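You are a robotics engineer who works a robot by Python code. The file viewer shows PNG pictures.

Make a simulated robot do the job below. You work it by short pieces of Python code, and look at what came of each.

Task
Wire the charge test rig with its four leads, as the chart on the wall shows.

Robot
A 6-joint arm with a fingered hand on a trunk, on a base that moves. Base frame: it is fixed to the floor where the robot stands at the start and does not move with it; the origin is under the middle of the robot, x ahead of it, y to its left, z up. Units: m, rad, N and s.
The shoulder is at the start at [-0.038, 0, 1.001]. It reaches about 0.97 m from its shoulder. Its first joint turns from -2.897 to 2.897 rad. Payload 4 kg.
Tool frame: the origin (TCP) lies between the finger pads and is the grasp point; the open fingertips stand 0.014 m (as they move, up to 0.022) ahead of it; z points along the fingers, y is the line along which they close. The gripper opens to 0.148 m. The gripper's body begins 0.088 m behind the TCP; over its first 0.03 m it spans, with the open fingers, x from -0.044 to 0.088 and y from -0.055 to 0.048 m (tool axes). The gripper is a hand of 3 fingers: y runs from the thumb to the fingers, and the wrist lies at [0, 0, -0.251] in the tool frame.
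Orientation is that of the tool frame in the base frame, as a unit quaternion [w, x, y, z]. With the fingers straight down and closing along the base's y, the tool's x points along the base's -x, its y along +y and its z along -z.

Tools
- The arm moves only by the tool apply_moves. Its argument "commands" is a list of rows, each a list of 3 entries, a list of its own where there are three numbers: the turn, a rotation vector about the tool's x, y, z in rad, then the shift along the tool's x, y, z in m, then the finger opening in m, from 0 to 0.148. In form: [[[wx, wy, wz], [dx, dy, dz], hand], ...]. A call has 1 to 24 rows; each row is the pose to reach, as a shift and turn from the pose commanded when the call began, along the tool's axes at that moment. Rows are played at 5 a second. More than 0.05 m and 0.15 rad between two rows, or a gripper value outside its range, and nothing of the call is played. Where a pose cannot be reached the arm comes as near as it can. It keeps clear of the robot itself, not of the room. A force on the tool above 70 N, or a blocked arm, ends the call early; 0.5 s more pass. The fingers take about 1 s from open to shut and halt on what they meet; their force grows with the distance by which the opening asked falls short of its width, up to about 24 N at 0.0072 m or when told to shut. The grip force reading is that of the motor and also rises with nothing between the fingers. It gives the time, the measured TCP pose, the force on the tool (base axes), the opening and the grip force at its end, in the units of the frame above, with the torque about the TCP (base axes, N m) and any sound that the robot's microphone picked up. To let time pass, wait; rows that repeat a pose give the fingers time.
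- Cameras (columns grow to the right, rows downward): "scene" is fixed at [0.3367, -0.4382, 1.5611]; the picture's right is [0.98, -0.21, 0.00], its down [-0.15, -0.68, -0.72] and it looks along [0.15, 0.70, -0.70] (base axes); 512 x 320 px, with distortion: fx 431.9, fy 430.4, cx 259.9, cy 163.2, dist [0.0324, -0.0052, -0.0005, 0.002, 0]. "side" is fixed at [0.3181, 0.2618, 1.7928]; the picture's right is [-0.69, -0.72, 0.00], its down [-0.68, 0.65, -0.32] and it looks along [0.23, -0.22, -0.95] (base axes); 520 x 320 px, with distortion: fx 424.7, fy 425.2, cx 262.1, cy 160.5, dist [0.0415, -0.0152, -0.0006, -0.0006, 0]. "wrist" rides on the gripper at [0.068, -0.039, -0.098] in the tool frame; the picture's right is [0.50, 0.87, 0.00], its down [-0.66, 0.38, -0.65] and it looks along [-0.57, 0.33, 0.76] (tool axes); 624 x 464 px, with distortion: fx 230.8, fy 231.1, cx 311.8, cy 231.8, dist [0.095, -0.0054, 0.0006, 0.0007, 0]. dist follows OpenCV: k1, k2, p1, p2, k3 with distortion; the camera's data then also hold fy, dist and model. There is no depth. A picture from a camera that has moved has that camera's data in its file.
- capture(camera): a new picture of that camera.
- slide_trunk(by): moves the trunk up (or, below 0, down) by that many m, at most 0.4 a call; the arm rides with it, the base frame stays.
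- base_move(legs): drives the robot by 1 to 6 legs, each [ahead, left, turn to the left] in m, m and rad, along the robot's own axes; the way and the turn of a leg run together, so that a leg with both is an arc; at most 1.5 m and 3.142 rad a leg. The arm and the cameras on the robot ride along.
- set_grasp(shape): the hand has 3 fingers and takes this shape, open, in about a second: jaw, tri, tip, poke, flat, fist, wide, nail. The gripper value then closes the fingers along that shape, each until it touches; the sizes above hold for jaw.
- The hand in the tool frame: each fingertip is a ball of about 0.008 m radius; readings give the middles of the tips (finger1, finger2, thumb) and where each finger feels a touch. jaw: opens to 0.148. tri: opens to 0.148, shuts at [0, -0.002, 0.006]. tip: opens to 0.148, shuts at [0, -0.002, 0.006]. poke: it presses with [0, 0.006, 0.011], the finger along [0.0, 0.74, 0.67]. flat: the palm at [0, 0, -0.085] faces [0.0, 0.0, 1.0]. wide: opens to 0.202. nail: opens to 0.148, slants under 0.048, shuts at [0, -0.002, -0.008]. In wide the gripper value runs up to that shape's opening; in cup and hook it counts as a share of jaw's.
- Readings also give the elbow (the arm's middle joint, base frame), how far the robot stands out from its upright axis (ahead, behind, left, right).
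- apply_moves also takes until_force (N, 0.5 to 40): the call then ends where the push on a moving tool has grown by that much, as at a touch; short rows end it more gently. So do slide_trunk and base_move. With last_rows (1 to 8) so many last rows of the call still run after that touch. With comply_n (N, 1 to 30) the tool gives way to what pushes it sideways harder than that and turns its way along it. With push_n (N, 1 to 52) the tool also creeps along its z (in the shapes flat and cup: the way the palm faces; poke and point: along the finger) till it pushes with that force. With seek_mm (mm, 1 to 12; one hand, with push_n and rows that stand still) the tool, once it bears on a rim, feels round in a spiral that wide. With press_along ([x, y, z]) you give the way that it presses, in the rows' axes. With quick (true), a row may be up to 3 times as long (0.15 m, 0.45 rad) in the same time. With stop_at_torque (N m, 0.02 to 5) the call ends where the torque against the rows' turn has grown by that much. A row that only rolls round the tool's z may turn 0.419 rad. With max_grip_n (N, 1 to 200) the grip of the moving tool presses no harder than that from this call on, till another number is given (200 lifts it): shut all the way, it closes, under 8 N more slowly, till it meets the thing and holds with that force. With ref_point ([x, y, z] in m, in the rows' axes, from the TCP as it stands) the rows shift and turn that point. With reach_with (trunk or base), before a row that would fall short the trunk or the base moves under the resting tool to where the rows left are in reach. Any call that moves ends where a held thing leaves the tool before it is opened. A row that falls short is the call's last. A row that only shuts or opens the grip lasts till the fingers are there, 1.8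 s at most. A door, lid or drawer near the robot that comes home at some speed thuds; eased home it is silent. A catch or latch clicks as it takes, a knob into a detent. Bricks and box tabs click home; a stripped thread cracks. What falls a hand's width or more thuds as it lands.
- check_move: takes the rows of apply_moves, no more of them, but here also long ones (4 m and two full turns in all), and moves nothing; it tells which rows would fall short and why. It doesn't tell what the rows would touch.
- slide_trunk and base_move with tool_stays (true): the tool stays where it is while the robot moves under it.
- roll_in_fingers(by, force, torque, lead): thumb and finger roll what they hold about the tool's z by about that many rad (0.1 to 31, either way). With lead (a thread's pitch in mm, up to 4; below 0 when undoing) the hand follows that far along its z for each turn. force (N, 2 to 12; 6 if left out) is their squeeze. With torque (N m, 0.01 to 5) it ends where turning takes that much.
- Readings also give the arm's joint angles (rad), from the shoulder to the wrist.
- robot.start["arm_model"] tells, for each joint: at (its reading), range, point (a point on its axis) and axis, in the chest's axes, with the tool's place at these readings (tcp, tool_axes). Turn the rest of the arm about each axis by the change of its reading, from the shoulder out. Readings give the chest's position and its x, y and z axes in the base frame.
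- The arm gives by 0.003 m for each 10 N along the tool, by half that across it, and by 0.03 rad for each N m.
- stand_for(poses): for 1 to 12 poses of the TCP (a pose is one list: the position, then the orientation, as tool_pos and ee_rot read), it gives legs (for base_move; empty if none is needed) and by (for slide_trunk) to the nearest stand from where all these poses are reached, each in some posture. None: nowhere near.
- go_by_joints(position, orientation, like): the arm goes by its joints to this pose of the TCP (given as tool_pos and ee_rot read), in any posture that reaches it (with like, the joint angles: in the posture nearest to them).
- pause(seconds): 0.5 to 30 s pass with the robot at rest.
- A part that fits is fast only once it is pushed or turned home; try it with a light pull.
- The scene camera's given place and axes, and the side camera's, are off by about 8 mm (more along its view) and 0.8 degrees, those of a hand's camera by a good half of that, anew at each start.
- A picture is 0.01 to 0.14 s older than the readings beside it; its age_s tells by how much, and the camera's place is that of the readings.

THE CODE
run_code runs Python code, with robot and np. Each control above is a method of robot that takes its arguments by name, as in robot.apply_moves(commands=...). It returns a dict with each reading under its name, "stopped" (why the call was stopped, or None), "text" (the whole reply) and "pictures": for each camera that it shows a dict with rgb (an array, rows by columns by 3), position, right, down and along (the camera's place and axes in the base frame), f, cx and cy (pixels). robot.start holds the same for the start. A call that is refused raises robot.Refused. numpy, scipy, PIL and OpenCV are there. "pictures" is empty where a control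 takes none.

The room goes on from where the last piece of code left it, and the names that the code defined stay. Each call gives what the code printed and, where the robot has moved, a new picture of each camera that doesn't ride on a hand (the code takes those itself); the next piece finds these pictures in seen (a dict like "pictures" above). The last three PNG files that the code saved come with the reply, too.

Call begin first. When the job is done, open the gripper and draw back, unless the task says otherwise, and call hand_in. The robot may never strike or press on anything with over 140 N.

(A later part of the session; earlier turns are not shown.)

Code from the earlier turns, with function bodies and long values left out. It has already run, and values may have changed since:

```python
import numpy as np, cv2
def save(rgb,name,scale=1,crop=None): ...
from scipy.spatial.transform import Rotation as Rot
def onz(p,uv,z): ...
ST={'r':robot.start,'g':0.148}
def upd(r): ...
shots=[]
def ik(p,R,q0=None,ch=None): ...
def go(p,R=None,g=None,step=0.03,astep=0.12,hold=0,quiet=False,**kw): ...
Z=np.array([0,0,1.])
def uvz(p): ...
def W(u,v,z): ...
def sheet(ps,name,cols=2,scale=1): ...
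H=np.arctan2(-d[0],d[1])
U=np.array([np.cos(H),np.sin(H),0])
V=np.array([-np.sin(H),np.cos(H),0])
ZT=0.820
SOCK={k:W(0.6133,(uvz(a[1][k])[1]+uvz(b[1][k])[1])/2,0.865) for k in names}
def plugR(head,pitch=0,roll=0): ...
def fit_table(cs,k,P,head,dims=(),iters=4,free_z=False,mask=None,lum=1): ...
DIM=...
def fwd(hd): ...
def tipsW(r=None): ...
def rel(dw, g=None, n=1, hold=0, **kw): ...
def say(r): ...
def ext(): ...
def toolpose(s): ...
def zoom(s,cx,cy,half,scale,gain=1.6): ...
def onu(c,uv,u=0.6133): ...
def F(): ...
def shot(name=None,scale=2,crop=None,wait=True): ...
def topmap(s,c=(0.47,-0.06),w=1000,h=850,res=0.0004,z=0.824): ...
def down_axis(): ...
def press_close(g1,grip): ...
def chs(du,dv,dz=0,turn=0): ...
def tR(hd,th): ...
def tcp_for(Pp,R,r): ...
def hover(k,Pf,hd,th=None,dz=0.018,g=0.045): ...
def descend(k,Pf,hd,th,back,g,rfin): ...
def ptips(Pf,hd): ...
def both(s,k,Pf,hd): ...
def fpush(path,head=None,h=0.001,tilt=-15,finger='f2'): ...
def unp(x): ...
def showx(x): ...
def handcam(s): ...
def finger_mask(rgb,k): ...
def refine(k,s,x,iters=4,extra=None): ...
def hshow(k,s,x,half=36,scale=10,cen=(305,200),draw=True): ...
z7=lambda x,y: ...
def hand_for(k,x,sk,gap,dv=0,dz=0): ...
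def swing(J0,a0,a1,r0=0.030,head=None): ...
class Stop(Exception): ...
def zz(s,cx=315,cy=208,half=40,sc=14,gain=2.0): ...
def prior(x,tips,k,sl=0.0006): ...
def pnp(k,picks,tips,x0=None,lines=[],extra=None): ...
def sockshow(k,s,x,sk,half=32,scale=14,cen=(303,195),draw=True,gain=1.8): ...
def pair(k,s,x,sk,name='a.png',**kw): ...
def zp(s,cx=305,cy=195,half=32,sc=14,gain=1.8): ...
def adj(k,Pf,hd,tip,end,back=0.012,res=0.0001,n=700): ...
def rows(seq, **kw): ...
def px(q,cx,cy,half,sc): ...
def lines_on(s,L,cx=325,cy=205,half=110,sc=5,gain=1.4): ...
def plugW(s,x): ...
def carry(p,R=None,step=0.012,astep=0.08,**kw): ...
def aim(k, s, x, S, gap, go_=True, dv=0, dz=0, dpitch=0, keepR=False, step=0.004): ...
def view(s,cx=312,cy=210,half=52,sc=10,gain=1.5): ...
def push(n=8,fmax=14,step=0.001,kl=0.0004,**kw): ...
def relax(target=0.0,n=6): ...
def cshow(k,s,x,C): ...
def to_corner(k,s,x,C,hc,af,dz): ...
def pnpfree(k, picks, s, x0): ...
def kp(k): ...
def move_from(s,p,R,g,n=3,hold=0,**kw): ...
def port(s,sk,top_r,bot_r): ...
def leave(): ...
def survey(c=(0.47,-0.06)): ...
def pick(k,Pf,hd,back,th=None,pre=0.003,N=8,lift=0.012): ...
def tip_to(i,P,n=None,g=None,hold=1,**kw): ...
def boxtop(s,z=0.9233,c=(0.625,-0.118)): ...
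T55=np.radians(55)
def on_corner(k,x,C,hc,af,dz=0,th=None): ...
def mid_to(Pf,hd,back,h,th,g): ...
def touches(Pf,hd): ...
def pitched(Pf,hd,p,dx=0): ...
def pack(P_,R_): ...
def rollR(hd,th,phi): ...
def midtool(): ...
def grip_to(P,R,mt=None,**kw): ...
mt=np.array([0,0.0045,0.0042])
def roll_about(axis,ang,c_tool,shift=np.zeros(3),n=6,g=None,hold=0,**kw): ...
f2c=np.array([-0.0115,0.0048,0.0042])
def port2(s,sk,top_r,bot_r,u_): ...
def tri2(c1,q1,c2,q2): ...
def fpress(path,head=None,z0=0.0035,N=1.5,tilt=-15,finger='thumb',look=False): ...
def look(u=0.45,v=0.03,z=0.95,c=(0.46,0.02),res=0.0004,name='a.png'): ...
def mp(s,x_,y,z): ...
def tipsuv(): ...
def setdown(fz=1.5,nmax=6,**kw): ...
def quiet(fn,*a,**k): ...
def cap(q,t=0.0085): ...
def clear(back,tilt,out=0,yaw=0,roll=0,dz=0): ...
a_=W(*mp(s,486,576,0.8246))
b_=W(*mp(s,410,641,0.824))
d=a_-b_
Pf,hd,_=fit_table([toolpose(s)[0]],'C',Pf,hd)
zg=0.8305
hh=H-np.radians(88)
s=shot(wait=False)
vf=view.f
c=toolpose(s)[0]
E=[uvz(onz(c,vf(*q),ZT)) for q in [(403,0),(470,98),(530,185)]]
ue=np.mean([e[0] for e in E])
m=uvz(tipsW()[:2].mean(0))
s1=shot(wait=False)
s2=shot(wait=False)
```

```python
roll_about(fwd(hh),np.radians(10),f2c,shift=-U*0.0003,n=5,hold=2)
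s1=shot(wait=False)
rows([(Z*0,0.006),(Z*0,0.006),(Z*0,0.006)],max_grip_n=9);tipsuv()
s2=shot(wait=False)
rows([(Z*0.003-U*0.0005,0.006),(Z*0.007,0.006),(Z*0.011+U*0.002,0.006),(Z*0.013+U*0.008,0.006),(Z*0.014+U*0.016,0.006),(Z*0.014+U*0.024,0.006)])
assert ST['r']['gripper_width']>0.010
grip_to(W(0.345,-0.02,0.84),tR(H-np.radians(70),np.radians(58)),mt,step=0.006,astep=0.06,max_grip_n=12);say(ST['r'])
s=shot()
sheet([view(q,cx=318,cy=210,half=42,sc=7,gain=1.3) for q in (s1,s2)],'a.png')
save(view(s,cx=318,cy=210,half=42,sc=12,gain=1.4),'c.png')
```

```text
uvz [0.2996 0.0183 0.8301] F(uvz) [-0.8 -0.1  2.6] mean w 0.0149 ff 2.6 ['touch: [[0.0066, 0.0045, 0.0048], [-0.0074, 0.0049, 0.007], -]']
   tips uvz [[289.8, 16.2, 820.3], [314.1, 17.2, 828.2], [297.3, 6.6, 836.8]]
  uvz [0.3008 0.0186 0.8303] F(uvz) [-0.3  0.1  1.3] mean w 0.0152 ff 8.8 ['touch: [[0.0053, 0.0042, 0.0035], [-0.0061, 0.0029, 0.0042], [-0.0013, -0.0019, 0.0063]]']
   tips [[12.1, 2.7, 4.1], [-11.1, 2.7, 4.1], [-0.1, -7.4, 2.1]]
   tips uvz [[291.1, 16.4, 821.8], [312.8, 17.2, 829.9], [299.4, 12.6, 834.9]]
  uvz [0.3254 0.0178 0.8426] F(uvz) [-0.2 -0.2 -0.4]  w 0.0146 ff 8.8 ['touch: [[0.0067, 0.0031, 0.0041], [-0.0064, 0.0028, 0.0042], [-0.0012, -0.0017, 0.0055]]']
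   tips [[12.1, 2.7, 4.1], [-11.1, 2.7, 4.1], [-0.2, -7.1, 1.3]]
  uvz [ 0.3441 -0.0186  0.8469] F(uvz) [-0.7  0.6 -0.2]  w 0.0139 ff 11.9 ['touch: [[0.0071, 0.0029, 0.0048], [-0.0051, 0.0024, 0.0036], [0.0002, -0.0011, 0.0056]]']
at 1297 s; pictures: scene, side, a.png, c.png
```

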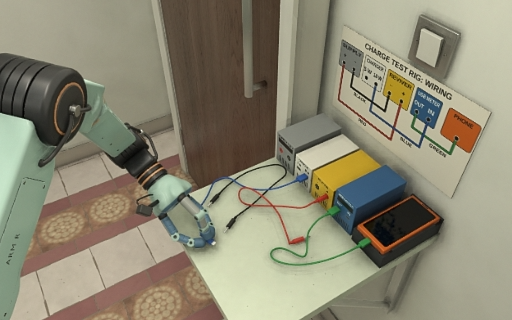

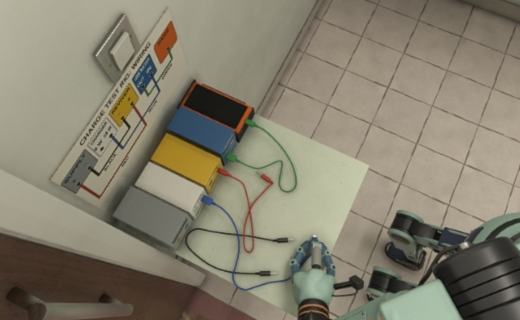

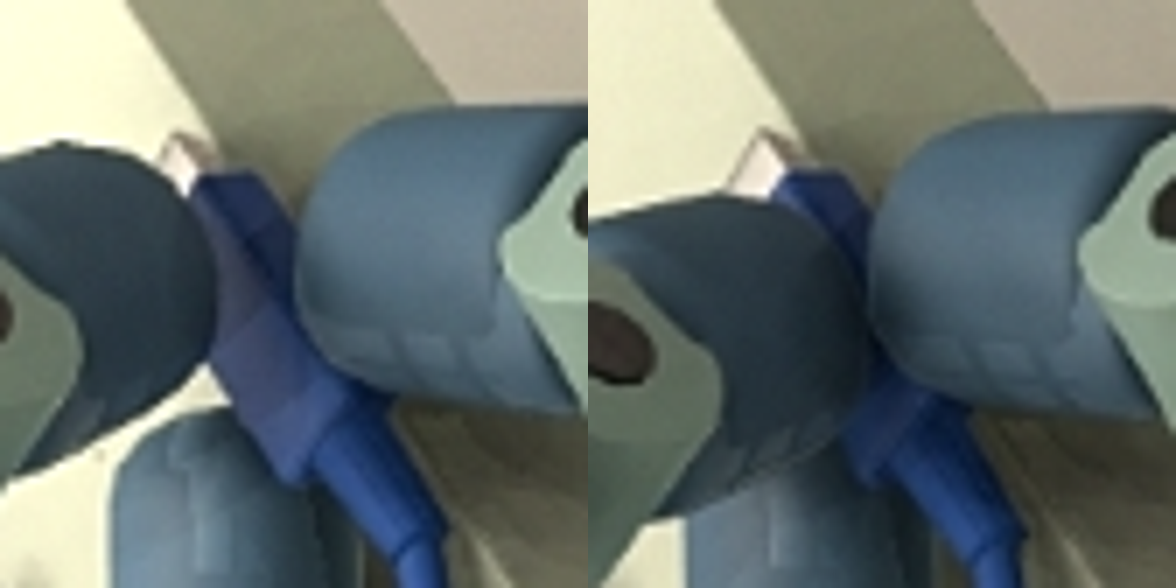

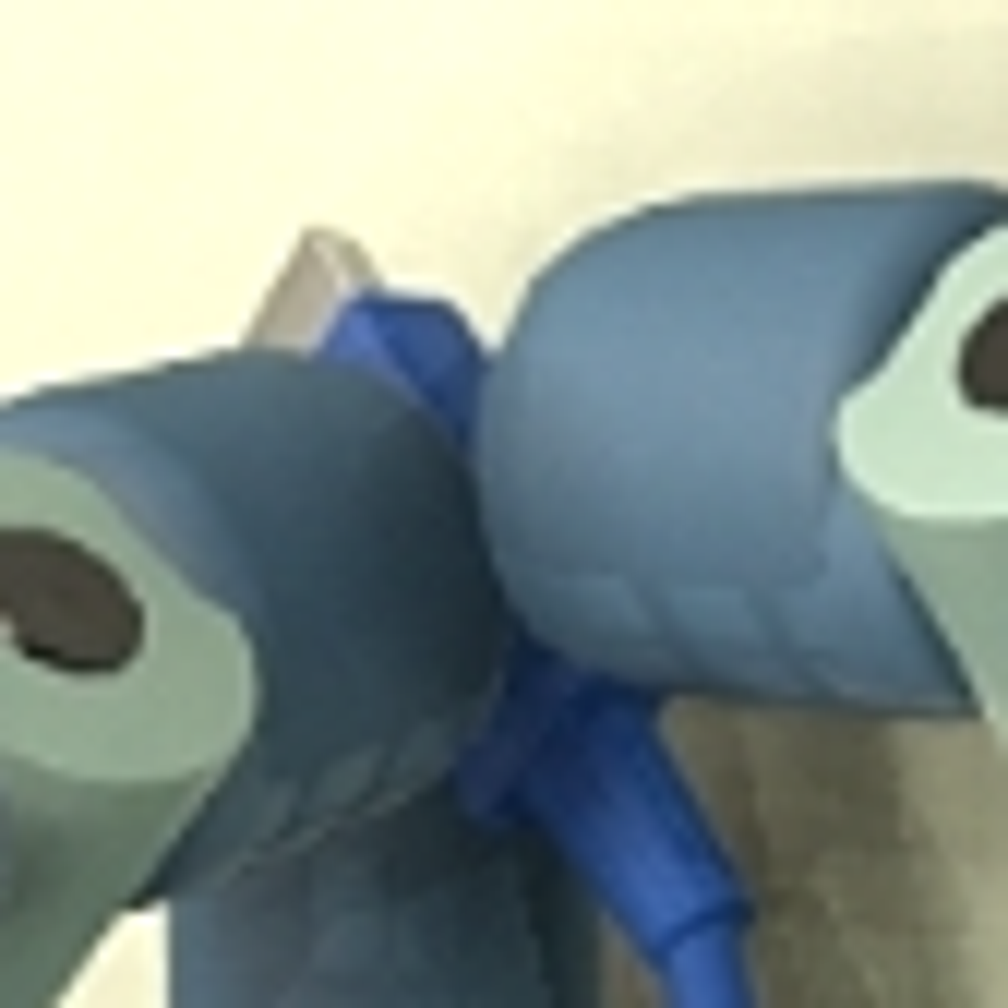

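```python
vf=view.f
picks={'sr':vf(318,226),'br':vf(362,290),'brb':vf(445,298),'rl':vf(470,818),'end':vf(705,930)}
x=pnp('C',picks,s['tips'],np.array([0.019,0,-0.012,0,-0.3,0]),lines=[('sr','sl',vf(247,342)),('br','bl',vf(318,350)),('brb','rrb',vf(485,360))])
Pw,Rw=plugW(s,x);print('tips in plug frame',((tipsW()-Pw)@Rw*1000).round(1).tolist())
save(hshow('C',s,x,half=46,scale=9,cen=(318,212)),'a.png')
grip_to(W(0.33,-0.04,0.90),tR(H-np.radians(60),np.radians(58)),mt,step=0.012);say(ST['r'])
grip_to(W(0.33,-0.07,0.96),tR(H-np.radians(45),np.radians(58)),mt,step=0.012);say(ST['r'])
r=upd(robot.base_move(legs=[[0,-0.13,0]]));say(r);print(r['robot x, y, heading'],r['joint angles'])
```

```text
plug in hand: front face fwd/left/up mm [ 18.4  -0.  -10.1] yaw,pitch,roll deg [  1.3 -14.2   1.2]
  res [-0.  -0.4 -0.8  0.   0.7  1.   0.6  0.1 -0.4 -0.2 -0.4 -0.   0.4  0.1
  0.3 -0.6  0.1]
  sd [0.4 0.4 0.7 0.9 0.9 2.5]
tips in plug frame [[-18.8, -10.6, 1.1], [-18.2, 12.6, 0.7], [-16.4, 1.4, 9.3]]
  uvz [ 0.3295 -0.0406  0.907 ] F(uvz) [-1.   0.1 -0.2]  w 0.0138 ff 11.8 ['touch: [[0.0062, 0.0038, 0.0045], [-0.0058, 0.0027, 0.004], [-0.0002, -0.0008, 0.0058]]']
  uvz [ 0.3284 -0.0673  0.9641] F(uvz) [-0.4 -0.4 -0.4]  w 0.0147 ff 11.3 ['touch: [[0.0059, 0.0032, 0.0044], [-0.0057, 0.0029, 0.0042], [0.0003, -0.0012, 0.0053]]']
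  uvz [ 0.3288 -0.1956  0.9649] F(uvz) [0.2 0.7 0.1]  w 0.0137 ff 12.1 ['touch: [[0.0064, 0.0043, 0.0039], [-0.0056, 0.0028, 0.004], [-0.0005, -0.0009, 0.0056]]']
[0.074, -0.3114, 0.352] [-0.855, 0.173, 0.0, 2.246, -1.286, 1.262, -0.614]
at 1302 s; pictures: scene, side, a.png
```

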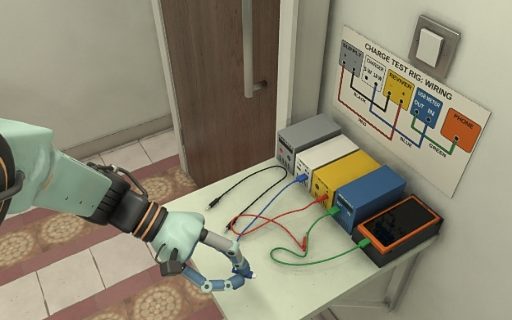

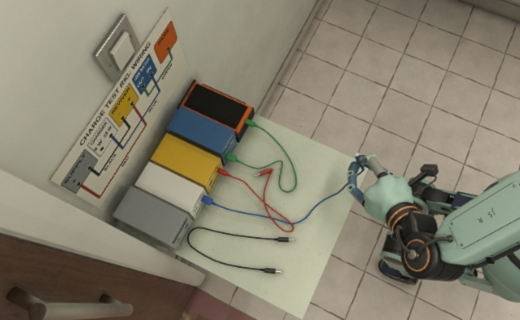

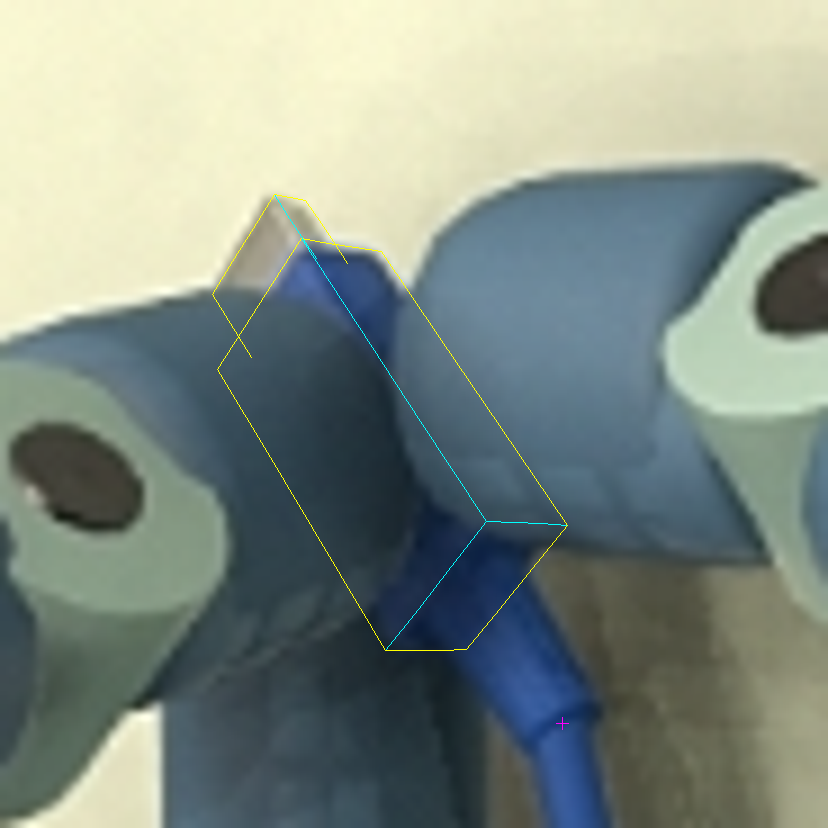

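```python
grip_to(W(0.44,-0.17,0.93),tR(H-np.radians(15),np.radians(58)),mt,step=0.012);say(ST['r'])
r=upd(robot.base_move(legs=[[0,-0.13,0]],tool_stays=True));say(r);print(r['robot x, y, heading'],r['joint angles'])
def hand_yaw(k,x,S,gap,yaw=0,pitch=0,roll=0):
    P_,R_=unp(x);Rp=plugR(H+np.radians(yaw),np.radians(pitch),np.radians(roll));R=Rp@R_.T
    return S-U*gap-R@(P_+R_[:,0]*DIM[k]['ml']),R
p,R=hand_yaw('C',x,SOCK['IN'],0.012,yaw=5,roll=2)
print(uvz(p),ik(p,R),np.degrees(np.arccos(-R[2,2])));assert ik(p,R)[1]<1e-3
carry(p-U*0.02+Z*0.03-V*0.004,R,step=0.01,astep=0.06);say(ST['r'])
s0=shot()
carry(p,R,step=0.004,until_force=3.0);say(ST['r'])
s=shot();say(ST['r'])
pair('C',s,x,'IN',name='b.png',half=46,scale=10,cen=(312,206),gain=1.9);save(s['rgb'],'c.png',2)
```

```text
uvz [ 0.4375 -0.1685  0.9369] F(uvz) [-0.5 -0.2  0. ]  w 0.0137 ff 12.0 ['touch: [[0.0059, 0.0042, 0.0044], [-0.0063, 0.0029, 0.0041], [-0.0007, -0.0001, 0.005]]']
  uvz [ 0.4373 -0.1684  0.9373] F(uvz) [-0.3 -0.1  0.3]  w 0.0137 ff 12.3 ['touch: [[0.0057, 0.0031, 0.0038], [-0.0055, 0.0027, 0.0037], [-0.0004, 0.0001, 0.0054]]']
[0.1182, -0.4344, 0.348] [-0.845, 0.386, 0.0, 1.983, -1.634, 0.974, -0.796]
[ 0.575  -0.1503  0.8703] (array([-0.5708,  0.6099,  0.    ,  1.7532, -2.2201,  0.6103, -0.6289]), 1.4858479610926722e-14) 59.17139723826828
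  uvz [ 0.5553 -0.1537  0.8988] F(uvz) [-0.   0.2 -0.5]  w 0.0138 ff 12.7 ['touch: [[0.0067, 0.0043, 0.004], [-0.006, 0.0029, 0.0038], [0.0003, 0.0001, 0.0042]]']
  uvz [ 0.5752 -0.1524  0.871 ] F(uvz) [-0.1  0.5 -1.1]  w 0.0144 ff 11.7 ['touch: [[0.0058, 0.0035, 0.0033], [-0.0056, 0.0018, 0.0037], [-0.0005, -0.0018, 0.0046]]']
  uvz [ 0.5751 -0.1522  0.8709] F(uvz) [ 0.2  0.1 -0. ] mean w 0.0143 ff 12.0 ['touch: [[0.0058, 0.0027, 0.0044], [-0.0069, 0.0024, 0.004], [0.0, -0.0007, 0.0041]]']
  tip rel socket mm [-12.1  -2.7   0.8] yaw,-pitch,roll [ 5.2 -0.   1.9]
  tip rel socket mm [-12.1  -2.7   0.8] yaw,-pitch,roll [ 5.2 -0.   1.9]
at 1315 s; pictures: scene, side, b.png, c.png
```

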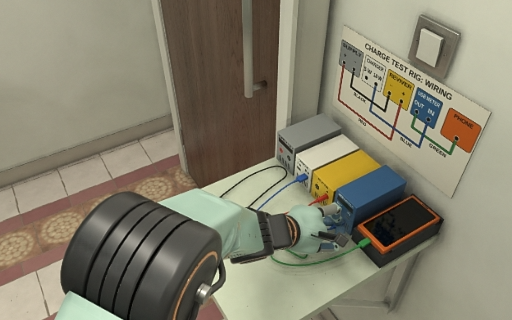

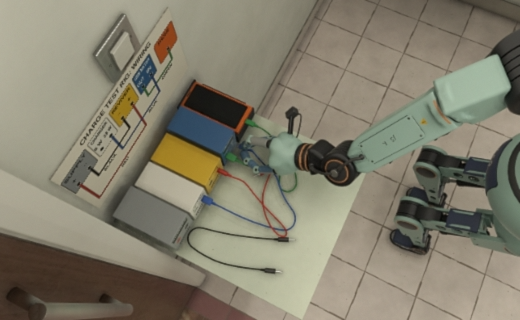

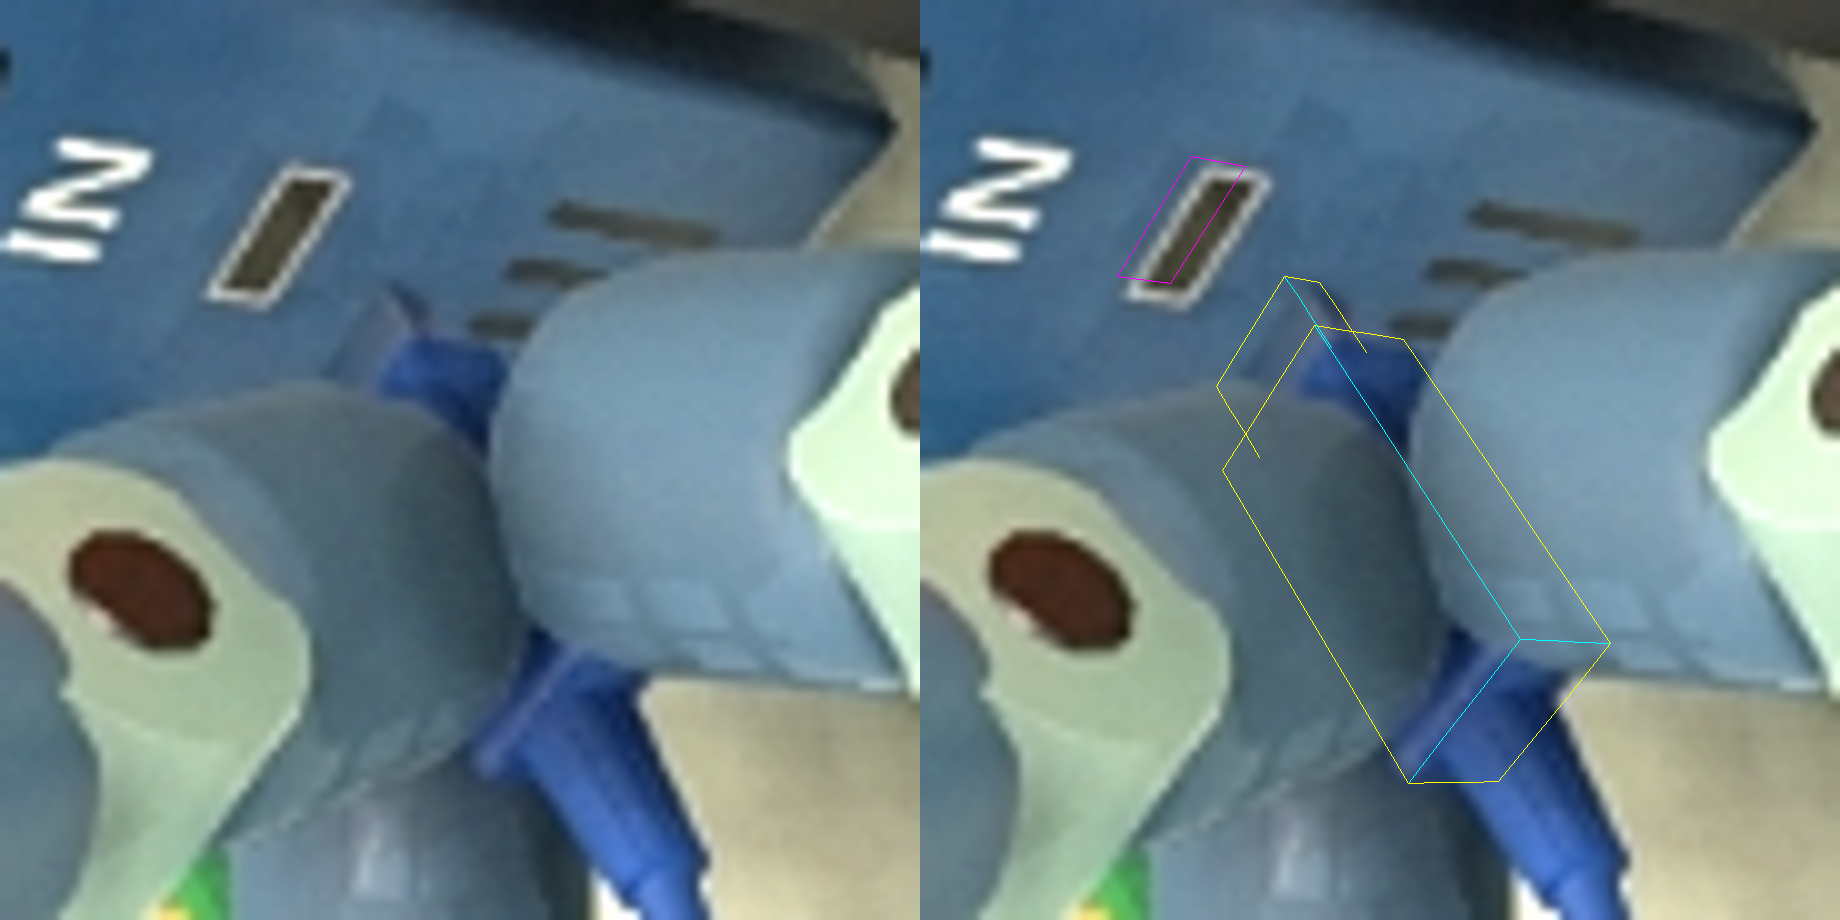

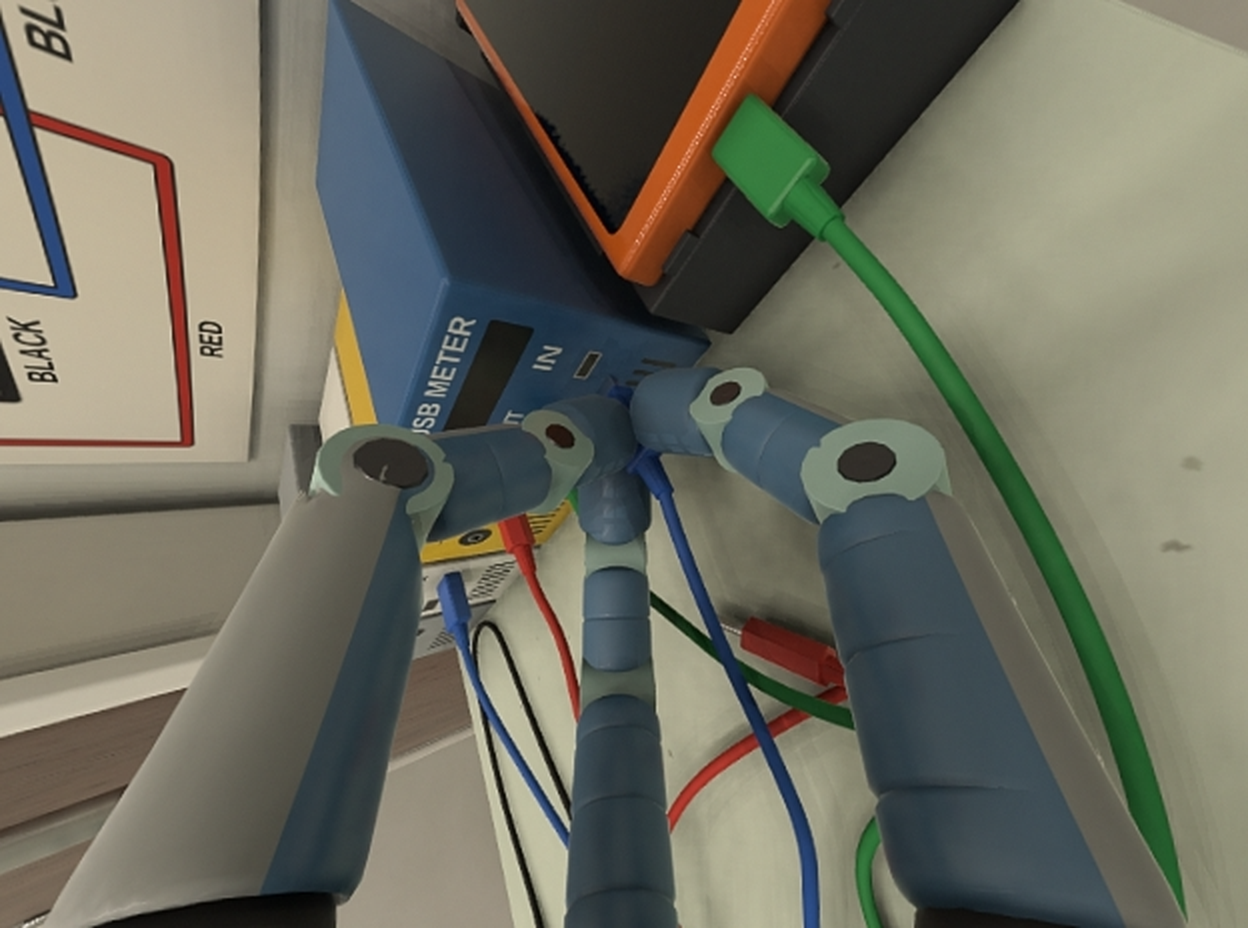

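```python
vf=sockshow.f
picks={'sr':vf(388,284),'br':vf(418,338),'brb':vf(495,346),'rl':vf(482,770),'rr':vf(578,650),'end':vf(670,885)}
x=pnp('C',picks,s['tips'],x,lines=[('sr','sl',vf(330,372)),('br','bl',vf(380,385))])
S=port2(s,'IN',vf(291,168),vf(347,178),0.6133);c=toolpose(s)[0]
print(uvz(np.mean([onu(c,vf(*q)) for q in [(291,168),(347,178),(211,295),(267,304)]],0)))
S=np.mean([onu(c,vf(*q)) for q in [(291,168),(347,178),(211,295),(267,304)]],0)
def aim2(k,s,x,S,gap,yaw=0,pitch=0,roll=0,dv=0,dz=0,step=0.002,**kw):
    c,pt,Rt=toolpose(s);p,R=hand_yaw(k,x,S+V*dv+Z*dz,gap,yaw,pitch,roll)
    print('  shift mm',(uvz(p-pt)*1000).round(1),'tilt',np.degrees(np.arccos(-R[2,2])).round(1))
    return move_from(s,p,R,ST['g'],n=int(np.linalg.norm(p-pt)/step)+1,hold=2,**kw)
aim2('C',s,x,S,0.005,yaw=5,pitch=-0.5,roll=2,until_force=3.0)
s=shot();say(ST['r']);SOCK['IN']=S
pair('C',s,x,'IN',name='a.png',half=44,scale=10,cen=(314,208),gain=1.9)
```

```text
plug in hand: front face fwd/left/up mm [ 17.6  -0.5 -10.6] yaw,pitch,roll deg [ -0.1 -18.3  -1. ]
  res [ 0.1 -0.9 -0.9 -0.6  0.   0.6  0.4  1.5  1.2 -0.1 -1.1 -0.9  0.3  0.1
  0.2 -0.  -0.8 -0.1]
  sd [0.4 0.5 0.7 0.8 0.7 2. ]
  port [ 0.6133 -0.1478  0.8631] h 4.2
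[ 0.6133 -0.1474  0.8631]
  shift mm [ 7.5  3.7 -3.2] tilt 62.9
  uvz [ 0.5822 -0.148   0.8681] F(uvz) [-1.2 -0.1  0.4] mean w 0.0098 ff 11.8 ['touch: [[0.0061, 0.003, 0.0046], [-0.0068, 0.0014, 0.0054], [0.0006, 0.0001, 0.0047]]']
  uvz [ 0.5822 -0.1479  0.868 ] F(uvz) [-0.8 -0.5 -0.2] mean w 0.0098 ff 12.2 ['touch: [[0.0057, 0.003, 0.0045], [-0.0071, 0.0027, 0.0052], [-0.0006, -0.0005, 0.0049]]']
  tip rel socket mm [-5.3  0.3  0.2] yaw,-pitch,roll [4.8 0.2 2.2]
  tip rel socket mm [-5.3  0.3  0.2] yaw,-pitch,roll [4.8 0.2 2.2]
at 1317 s; pictures: scene, side, a.png
```

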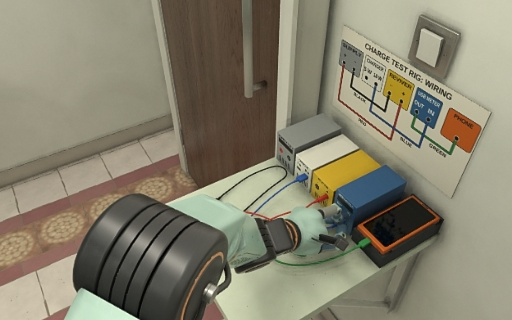

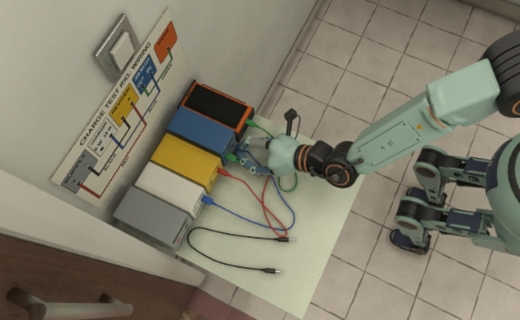

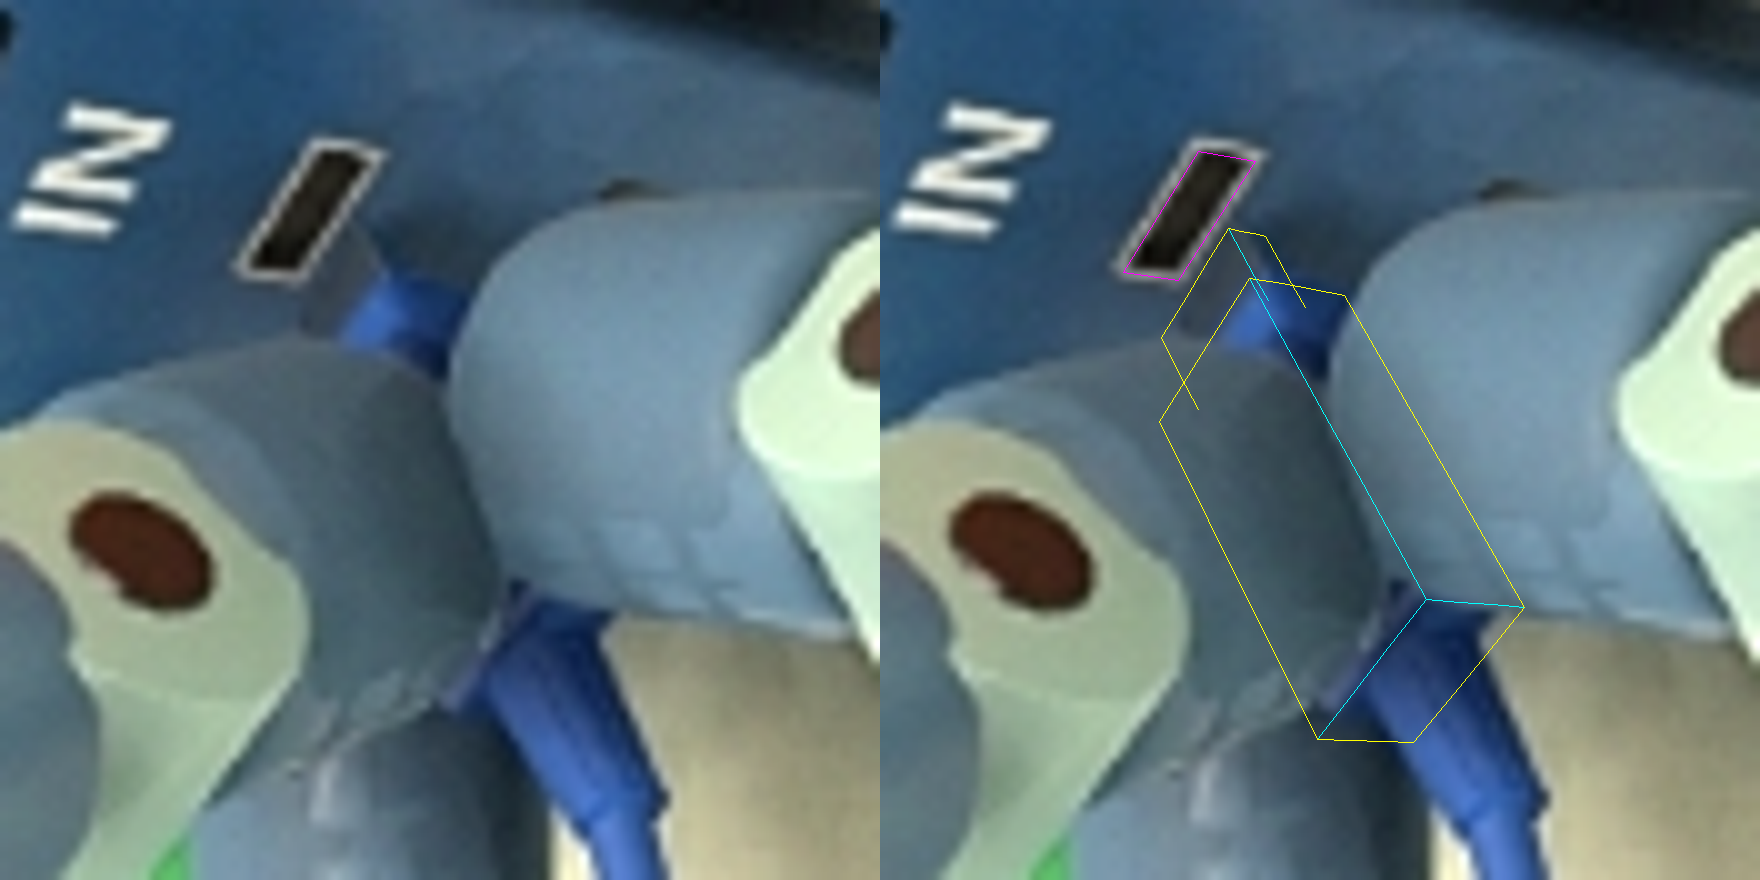

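```python
print(ST['r']['text']);print((shots[-2]['tips']*1000).round(1).tolist())
sheet([zoom(shots[-2],312,260,110,4,1.7),zoom(s,312,260,110,4,1.7)],'b.png')
```

```text
t: 1316.6
tool_pos: [0.598, 0.0571, 0.868]
ee_rot: [-0.451, 0.71, -0.472, 0.264]
wrist_force: [-0.7, -1.4, -0.4]
mean force: [-0.58, -0.79, -0.17]
moment: [0.0, 0.03, 0.03]
gripper_width: 0.0098
finger_force: 12.2
shape: tip
fingertips: [[0.0122, 0.0029, 0.0039], [-0.011, 0.0017, 0.0052], [0.0005, -0.0046, 0.0012]]
touch: [[0.0057, 0.003, 0.0045], [-0.0071, 0.0027, 0.0052], [-0.0006, -0.0005, 0.0049]]
joint angles: [-0.559, 0.639, 0.0, 1.761, -2.377, 0.667, -0.469]
elbow: [0.2816, -0.2298, 1.2467]
trunk travel left (down, up): [-0.166, 0.15]
robot x, y, heading: [0.1181, -0.4342, 0.348]
stands out: [0.639, 0.314, 0.348, 0.26]
chest position: [0.0518, -0.4581, 1.0218]
chest axes: [[0.922, 0.3372, -0.1902], [-0.3434, 0.9392, 0.0], [0.1786, 0.0653, 0.9817]]
[[12.2, 2.9, 3.9], [-11.1, 2.2, 3.7], [0.5, -6.2, 1.1]]
at 1317 s; pictures: b.png
```

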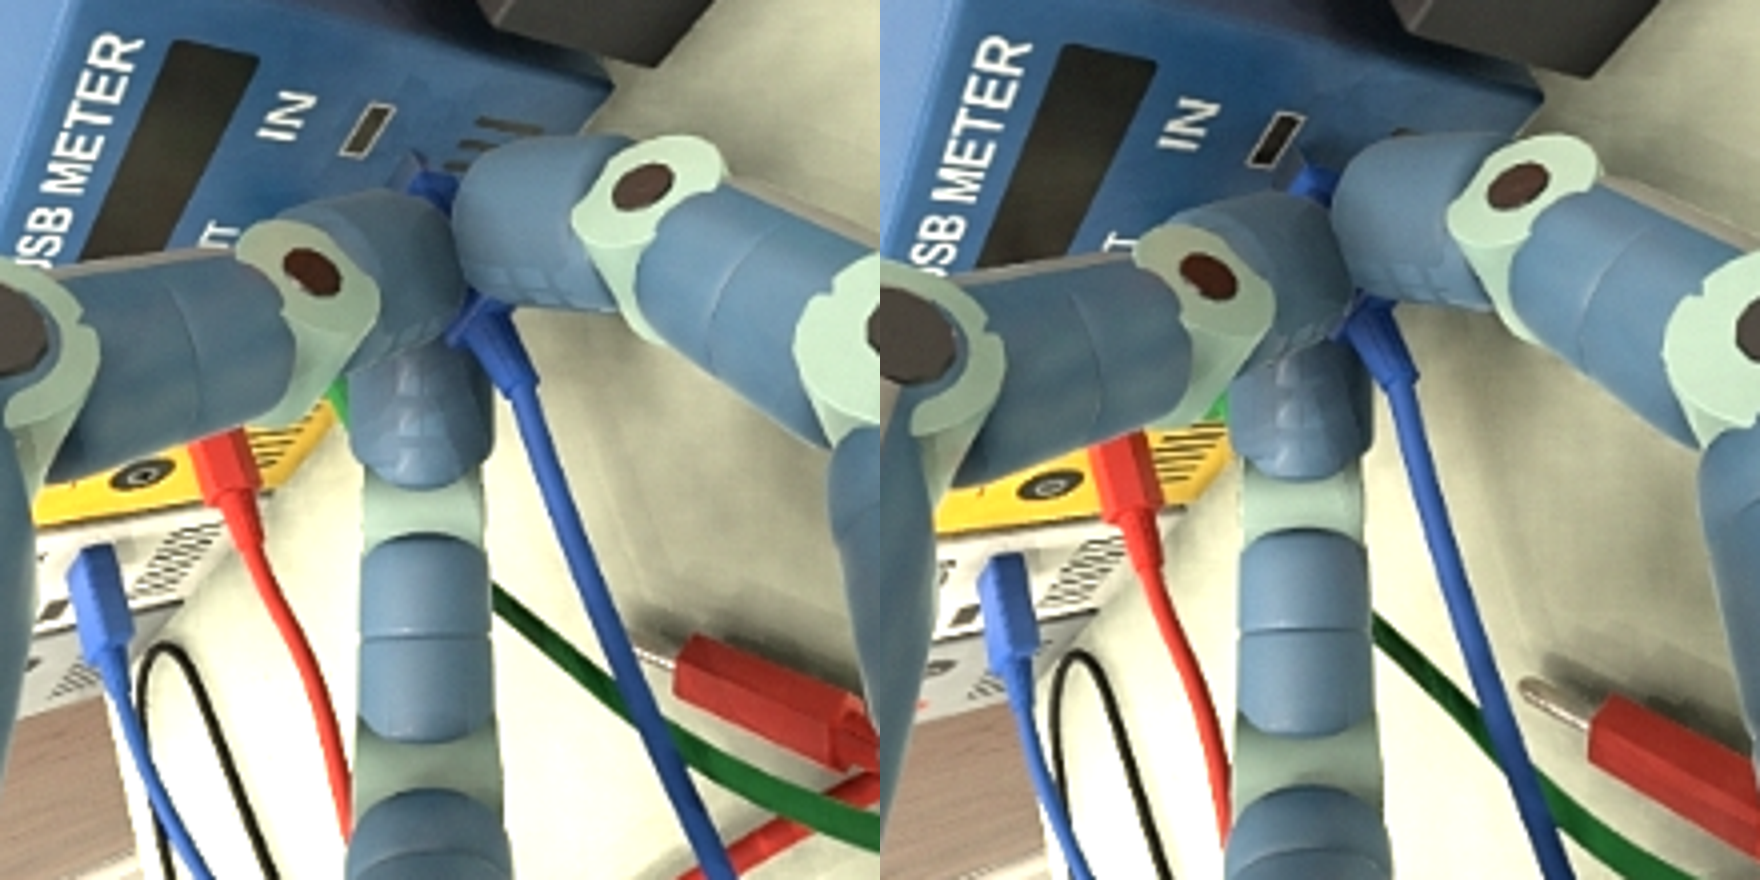

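```python
vf=sockshow.f
picks={'sr':vf(354,228),'br':vf(388,276),'brb':vf(468,287),'rl':vf(445,710),'rr':vf(525,588),'end':vf(626,818)}
x=pnp('C',picks,s['tips'],x,lines=[('sr','sl',vf(303,312)),('br','bl',vf(345,335))])
c=toolpose(s)[0];S=np.mean([onu(c,vf(*q)) for q in [(319,142),(382,153),(240,270),(298,280)]],0);print(uvz(S))
Pw,Rw=plugW(s,x);print('tips in plug frame',((tipsW()-Pw)@Rw*1000).round(1).tolist(),np.degrees(Rot.from_matrix(plugR(H).T@Rw).as_euler('ZYX')).round(1))
aim2('C',s,x,S,0.0025,yaw=5,pitch=-1,roll=2,dz=0.0003,until_force=3.0)
s=shot(wait=False);SOCK['IN']=S;print((s['tips']*1000).round(1).tolist())
pair('C',s,x,'IN',name='a.png',half=44,scale=10,cen=(314,208),gain=1.9)
```

```text
plug in hand: front face fwd/left/up mm [ 18.   -0.7 -11.8] yaw,pitch,roll deg [ -0.3 -20.1  -3.9]
  res [ 0.7 -1.3 -1.7 -0.  -0.8  0.4  0.2  1.1  2.2 -0.2 -1.5 -0.5  1.  -0.3
  0.2 -0.1 -0.9 -0.2]
  sd [0.4 0.5 0.7 0.8 0.7 2. ]
[ 0.6133 -0.1477  0.8633]
tips in plug frame [[-18.3, -10.4, -0.1], [-16.7, 12.7, 1.9], [-17.6, 0.7, 8.6]] [ 4.8  2.  -0.8]
  shift mm [ 2.  -0.9  1. ] tilt 64.2
  uvz [ 0.5846 -0.1471  0.8702] F(uvz) [-1.7 -0.1 -0.3] mean w 0.0098 ff 12.1 ['touch: [[0.0061, 0.0038, 0.005], [-0.0058, 0.0026, 0.0042], [0.0001, 0.0008, 0.0049]]']
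[[12.2, 2.9, 3.9], [-11.0, 1.7, 5.2], [0.5, -4.6, 1.2]]
  tip rel socket mm [-1.7  1.8  1.3] yaw,-pitch,roll [5.  1.1 1.9]
  tip rel socket mm [-1.7  1.8  1.3] yaw,-pitch,roll [5.  1.1 1.9]
at 1318 s; pictures: scene, side, a.png
```

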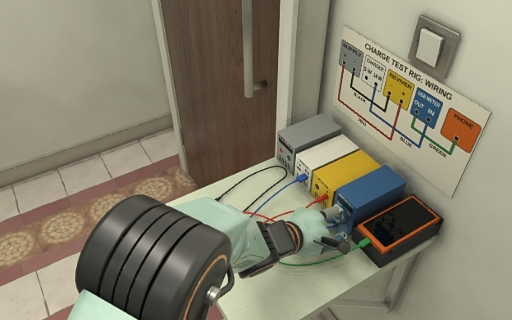

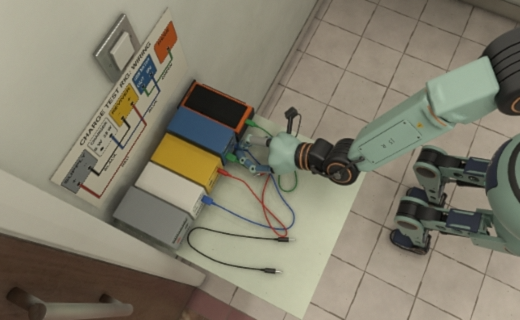

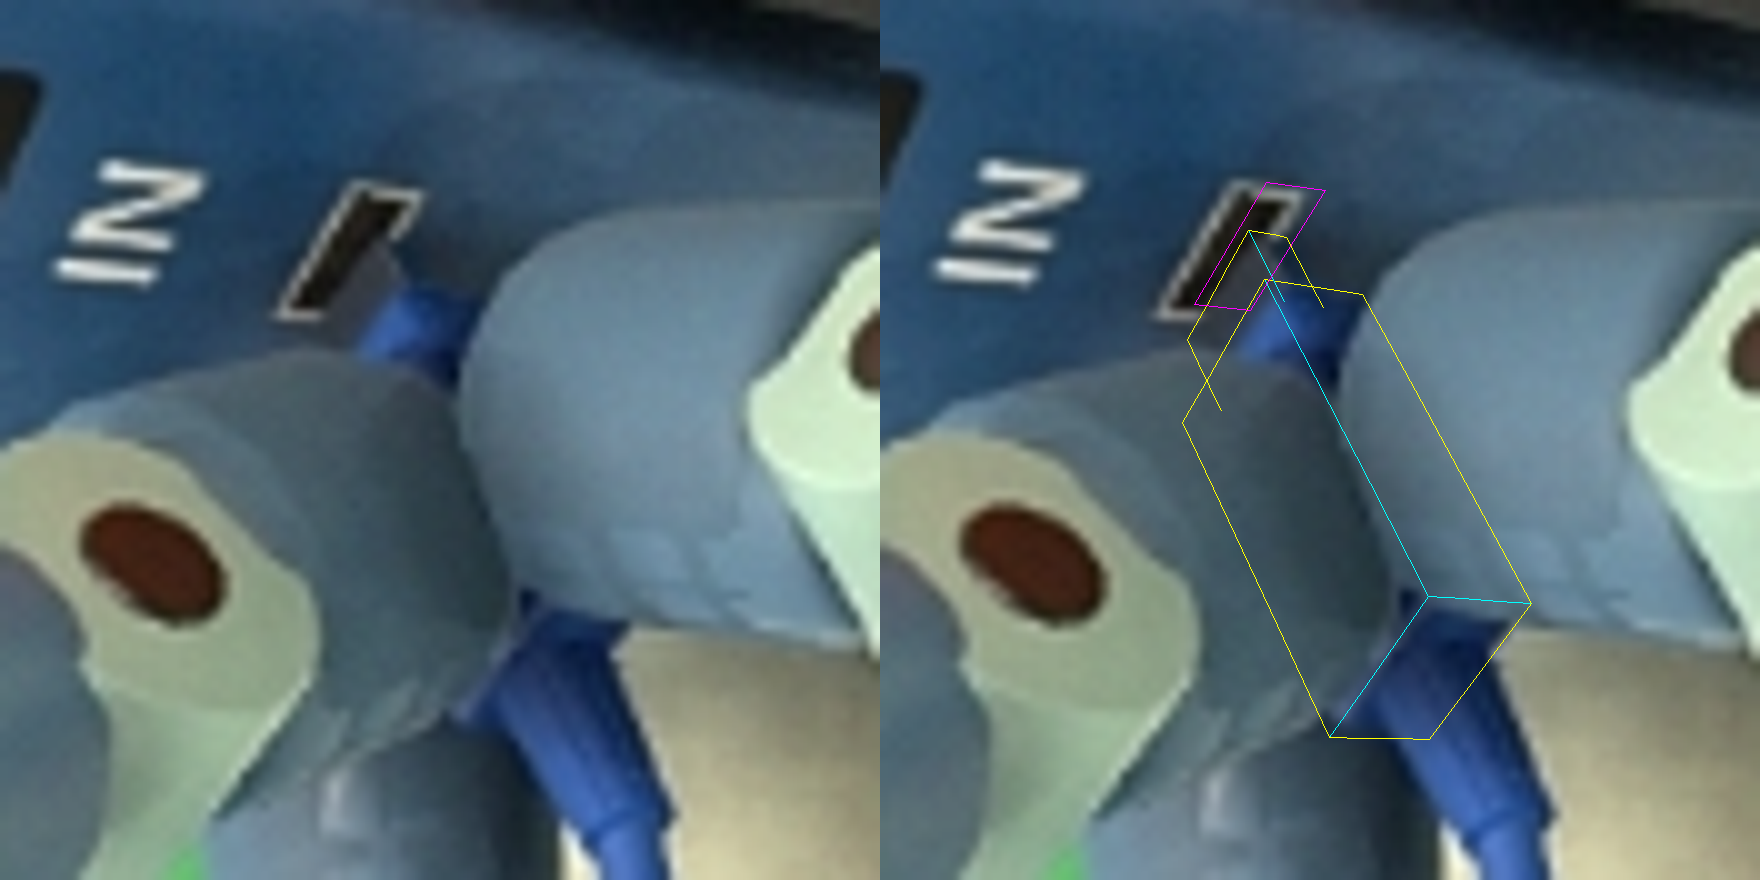

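```python
ss=[]
rel(U*0.0007-V*0.0007,hold=3);ss.append(shot(wait=False))
for i in range(3):
    rel(U*0.001,hold=3);ss.append(shot(wait=False))
    if F()[0]<-4 or abs(F()[1])>2: break
print((ss[-1]['tips']*1000).round(1).tolist())
sheet([view(q,cx=312,cy=200,half=30,sc=12,gain=1.9) for q in ss],'b.png',cols=2)
```

```text
uvz [ 0.5849 -0.148   0.8691] F(uvz) [-3.7  0.4  0. ] mean w 0.0101 ff 11.8 ['touch: [[0.0057, 0.0028, 0.0045], [-0.0061, 0.0015, 0.0054], [-0.0003, 0.0013, 0.0034]]']
  uvz [ 0.5851 -0.1479  0.8687] F(uvz) [-5.   0.2  0.8] mean w 0.0102 ff 12.3 ['touch: [[0.0068, 0.0026, 0.0038], [-0.0055, 0.0016, 0.0049], [-0.0003, 0.0008, 0.0042]]']
[[12.2, 2.9, 3.9], [-11.0, 1.7, 5.2], [0.5, -4.6, 1.2]]
at 1320 s; pictures: scene, side, b.png
```

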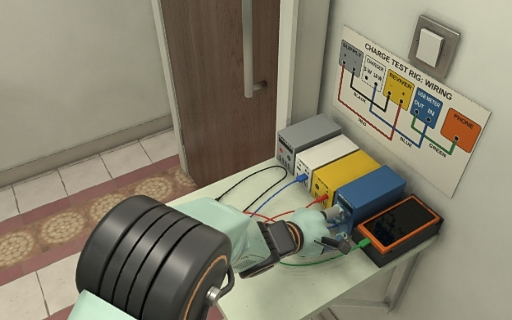

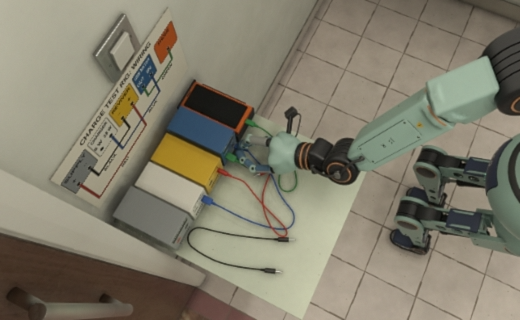

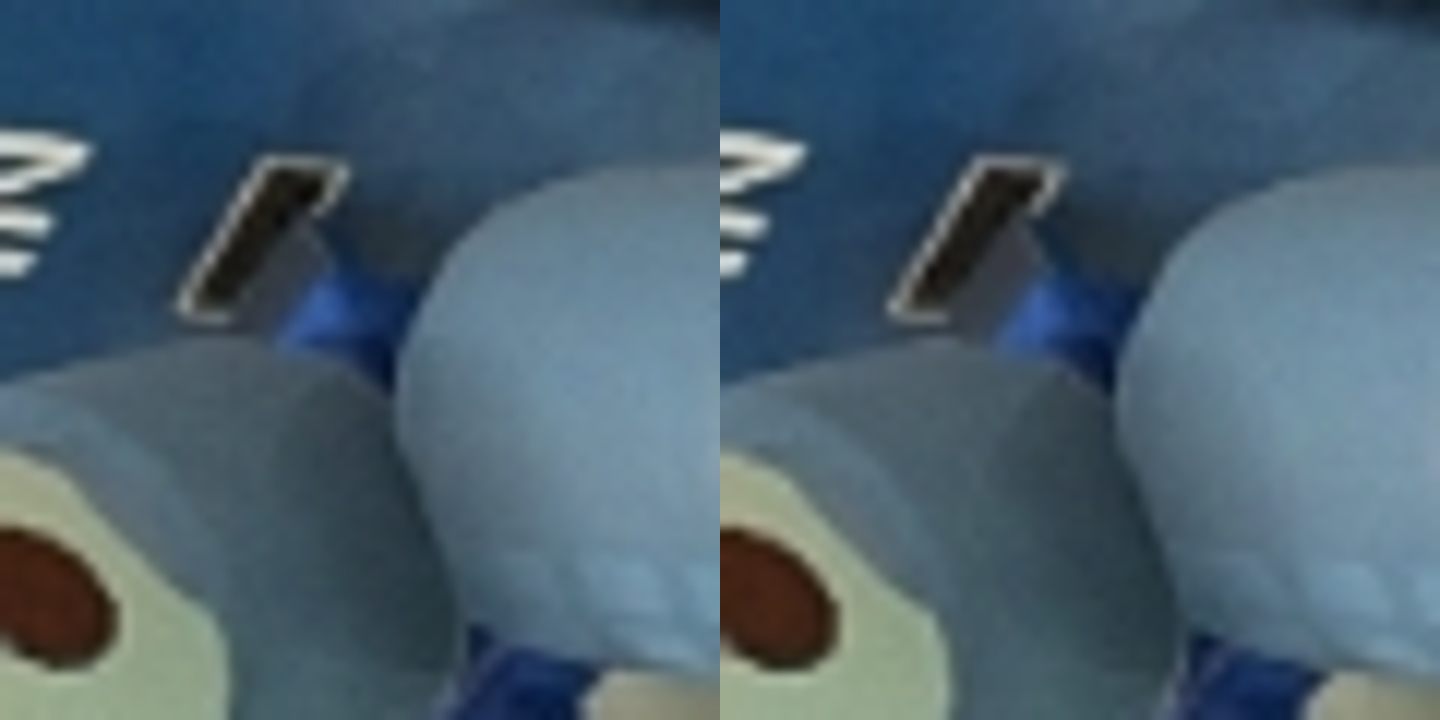

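```python
Ms=[];Fs=[]
for i in range(3):
    r=upd(robot.pause(seconds=0.5));Ms.append(uvz(r['moment']));Fs.append(F())
print(np.mean(Fs,0).round(2),np.round(Ms,3),np.mean(Ms,0).round(3))
rel(-U*0.004,n=2,hold=3);print(uvz(ST['r']['moment']))
s=shot();say(ST['r']);print(uvz(ST['r']['moment']))
save(zoom(s,312,240,90,6,1.7),'a.png')
```

```text
[-5.06  0.25  0.44] [[ 0.013  0.038  0.02 ]
 [-0.02  -0.025  0.03 ]
 [ 0.016  0.015  0.04 ]] [0.003 0.009 0.03 ]
  uvz [ 0.5818 -0.1493  0.8684] F(uvz) [0.5 0.2 0.2] mean w 0.0101 ff 11.5 ['touch: [[0.0062, 0.0032, 0.005], [-0.0056, 0.0027, 0.0042], [0.0004, 0.0001, 0.0052]]']
[ 0.0726 -0.0048 -0.03  ]
  uvz [ 0.5818 -0.1493  0.8684] F(uvz) [ 0.6 -0.   0.9] mean w 0.0101 ff 12.0 ['touch: [[0.006, 0.0027, 0.0052], [-0.0064, 0.0024, 0.005], [-0.0002, -0.0008, 0.0048]]']
[-0.0229 -0.0343  0.06  ]
at 1323 s; pictures: scene, side, a.png
```

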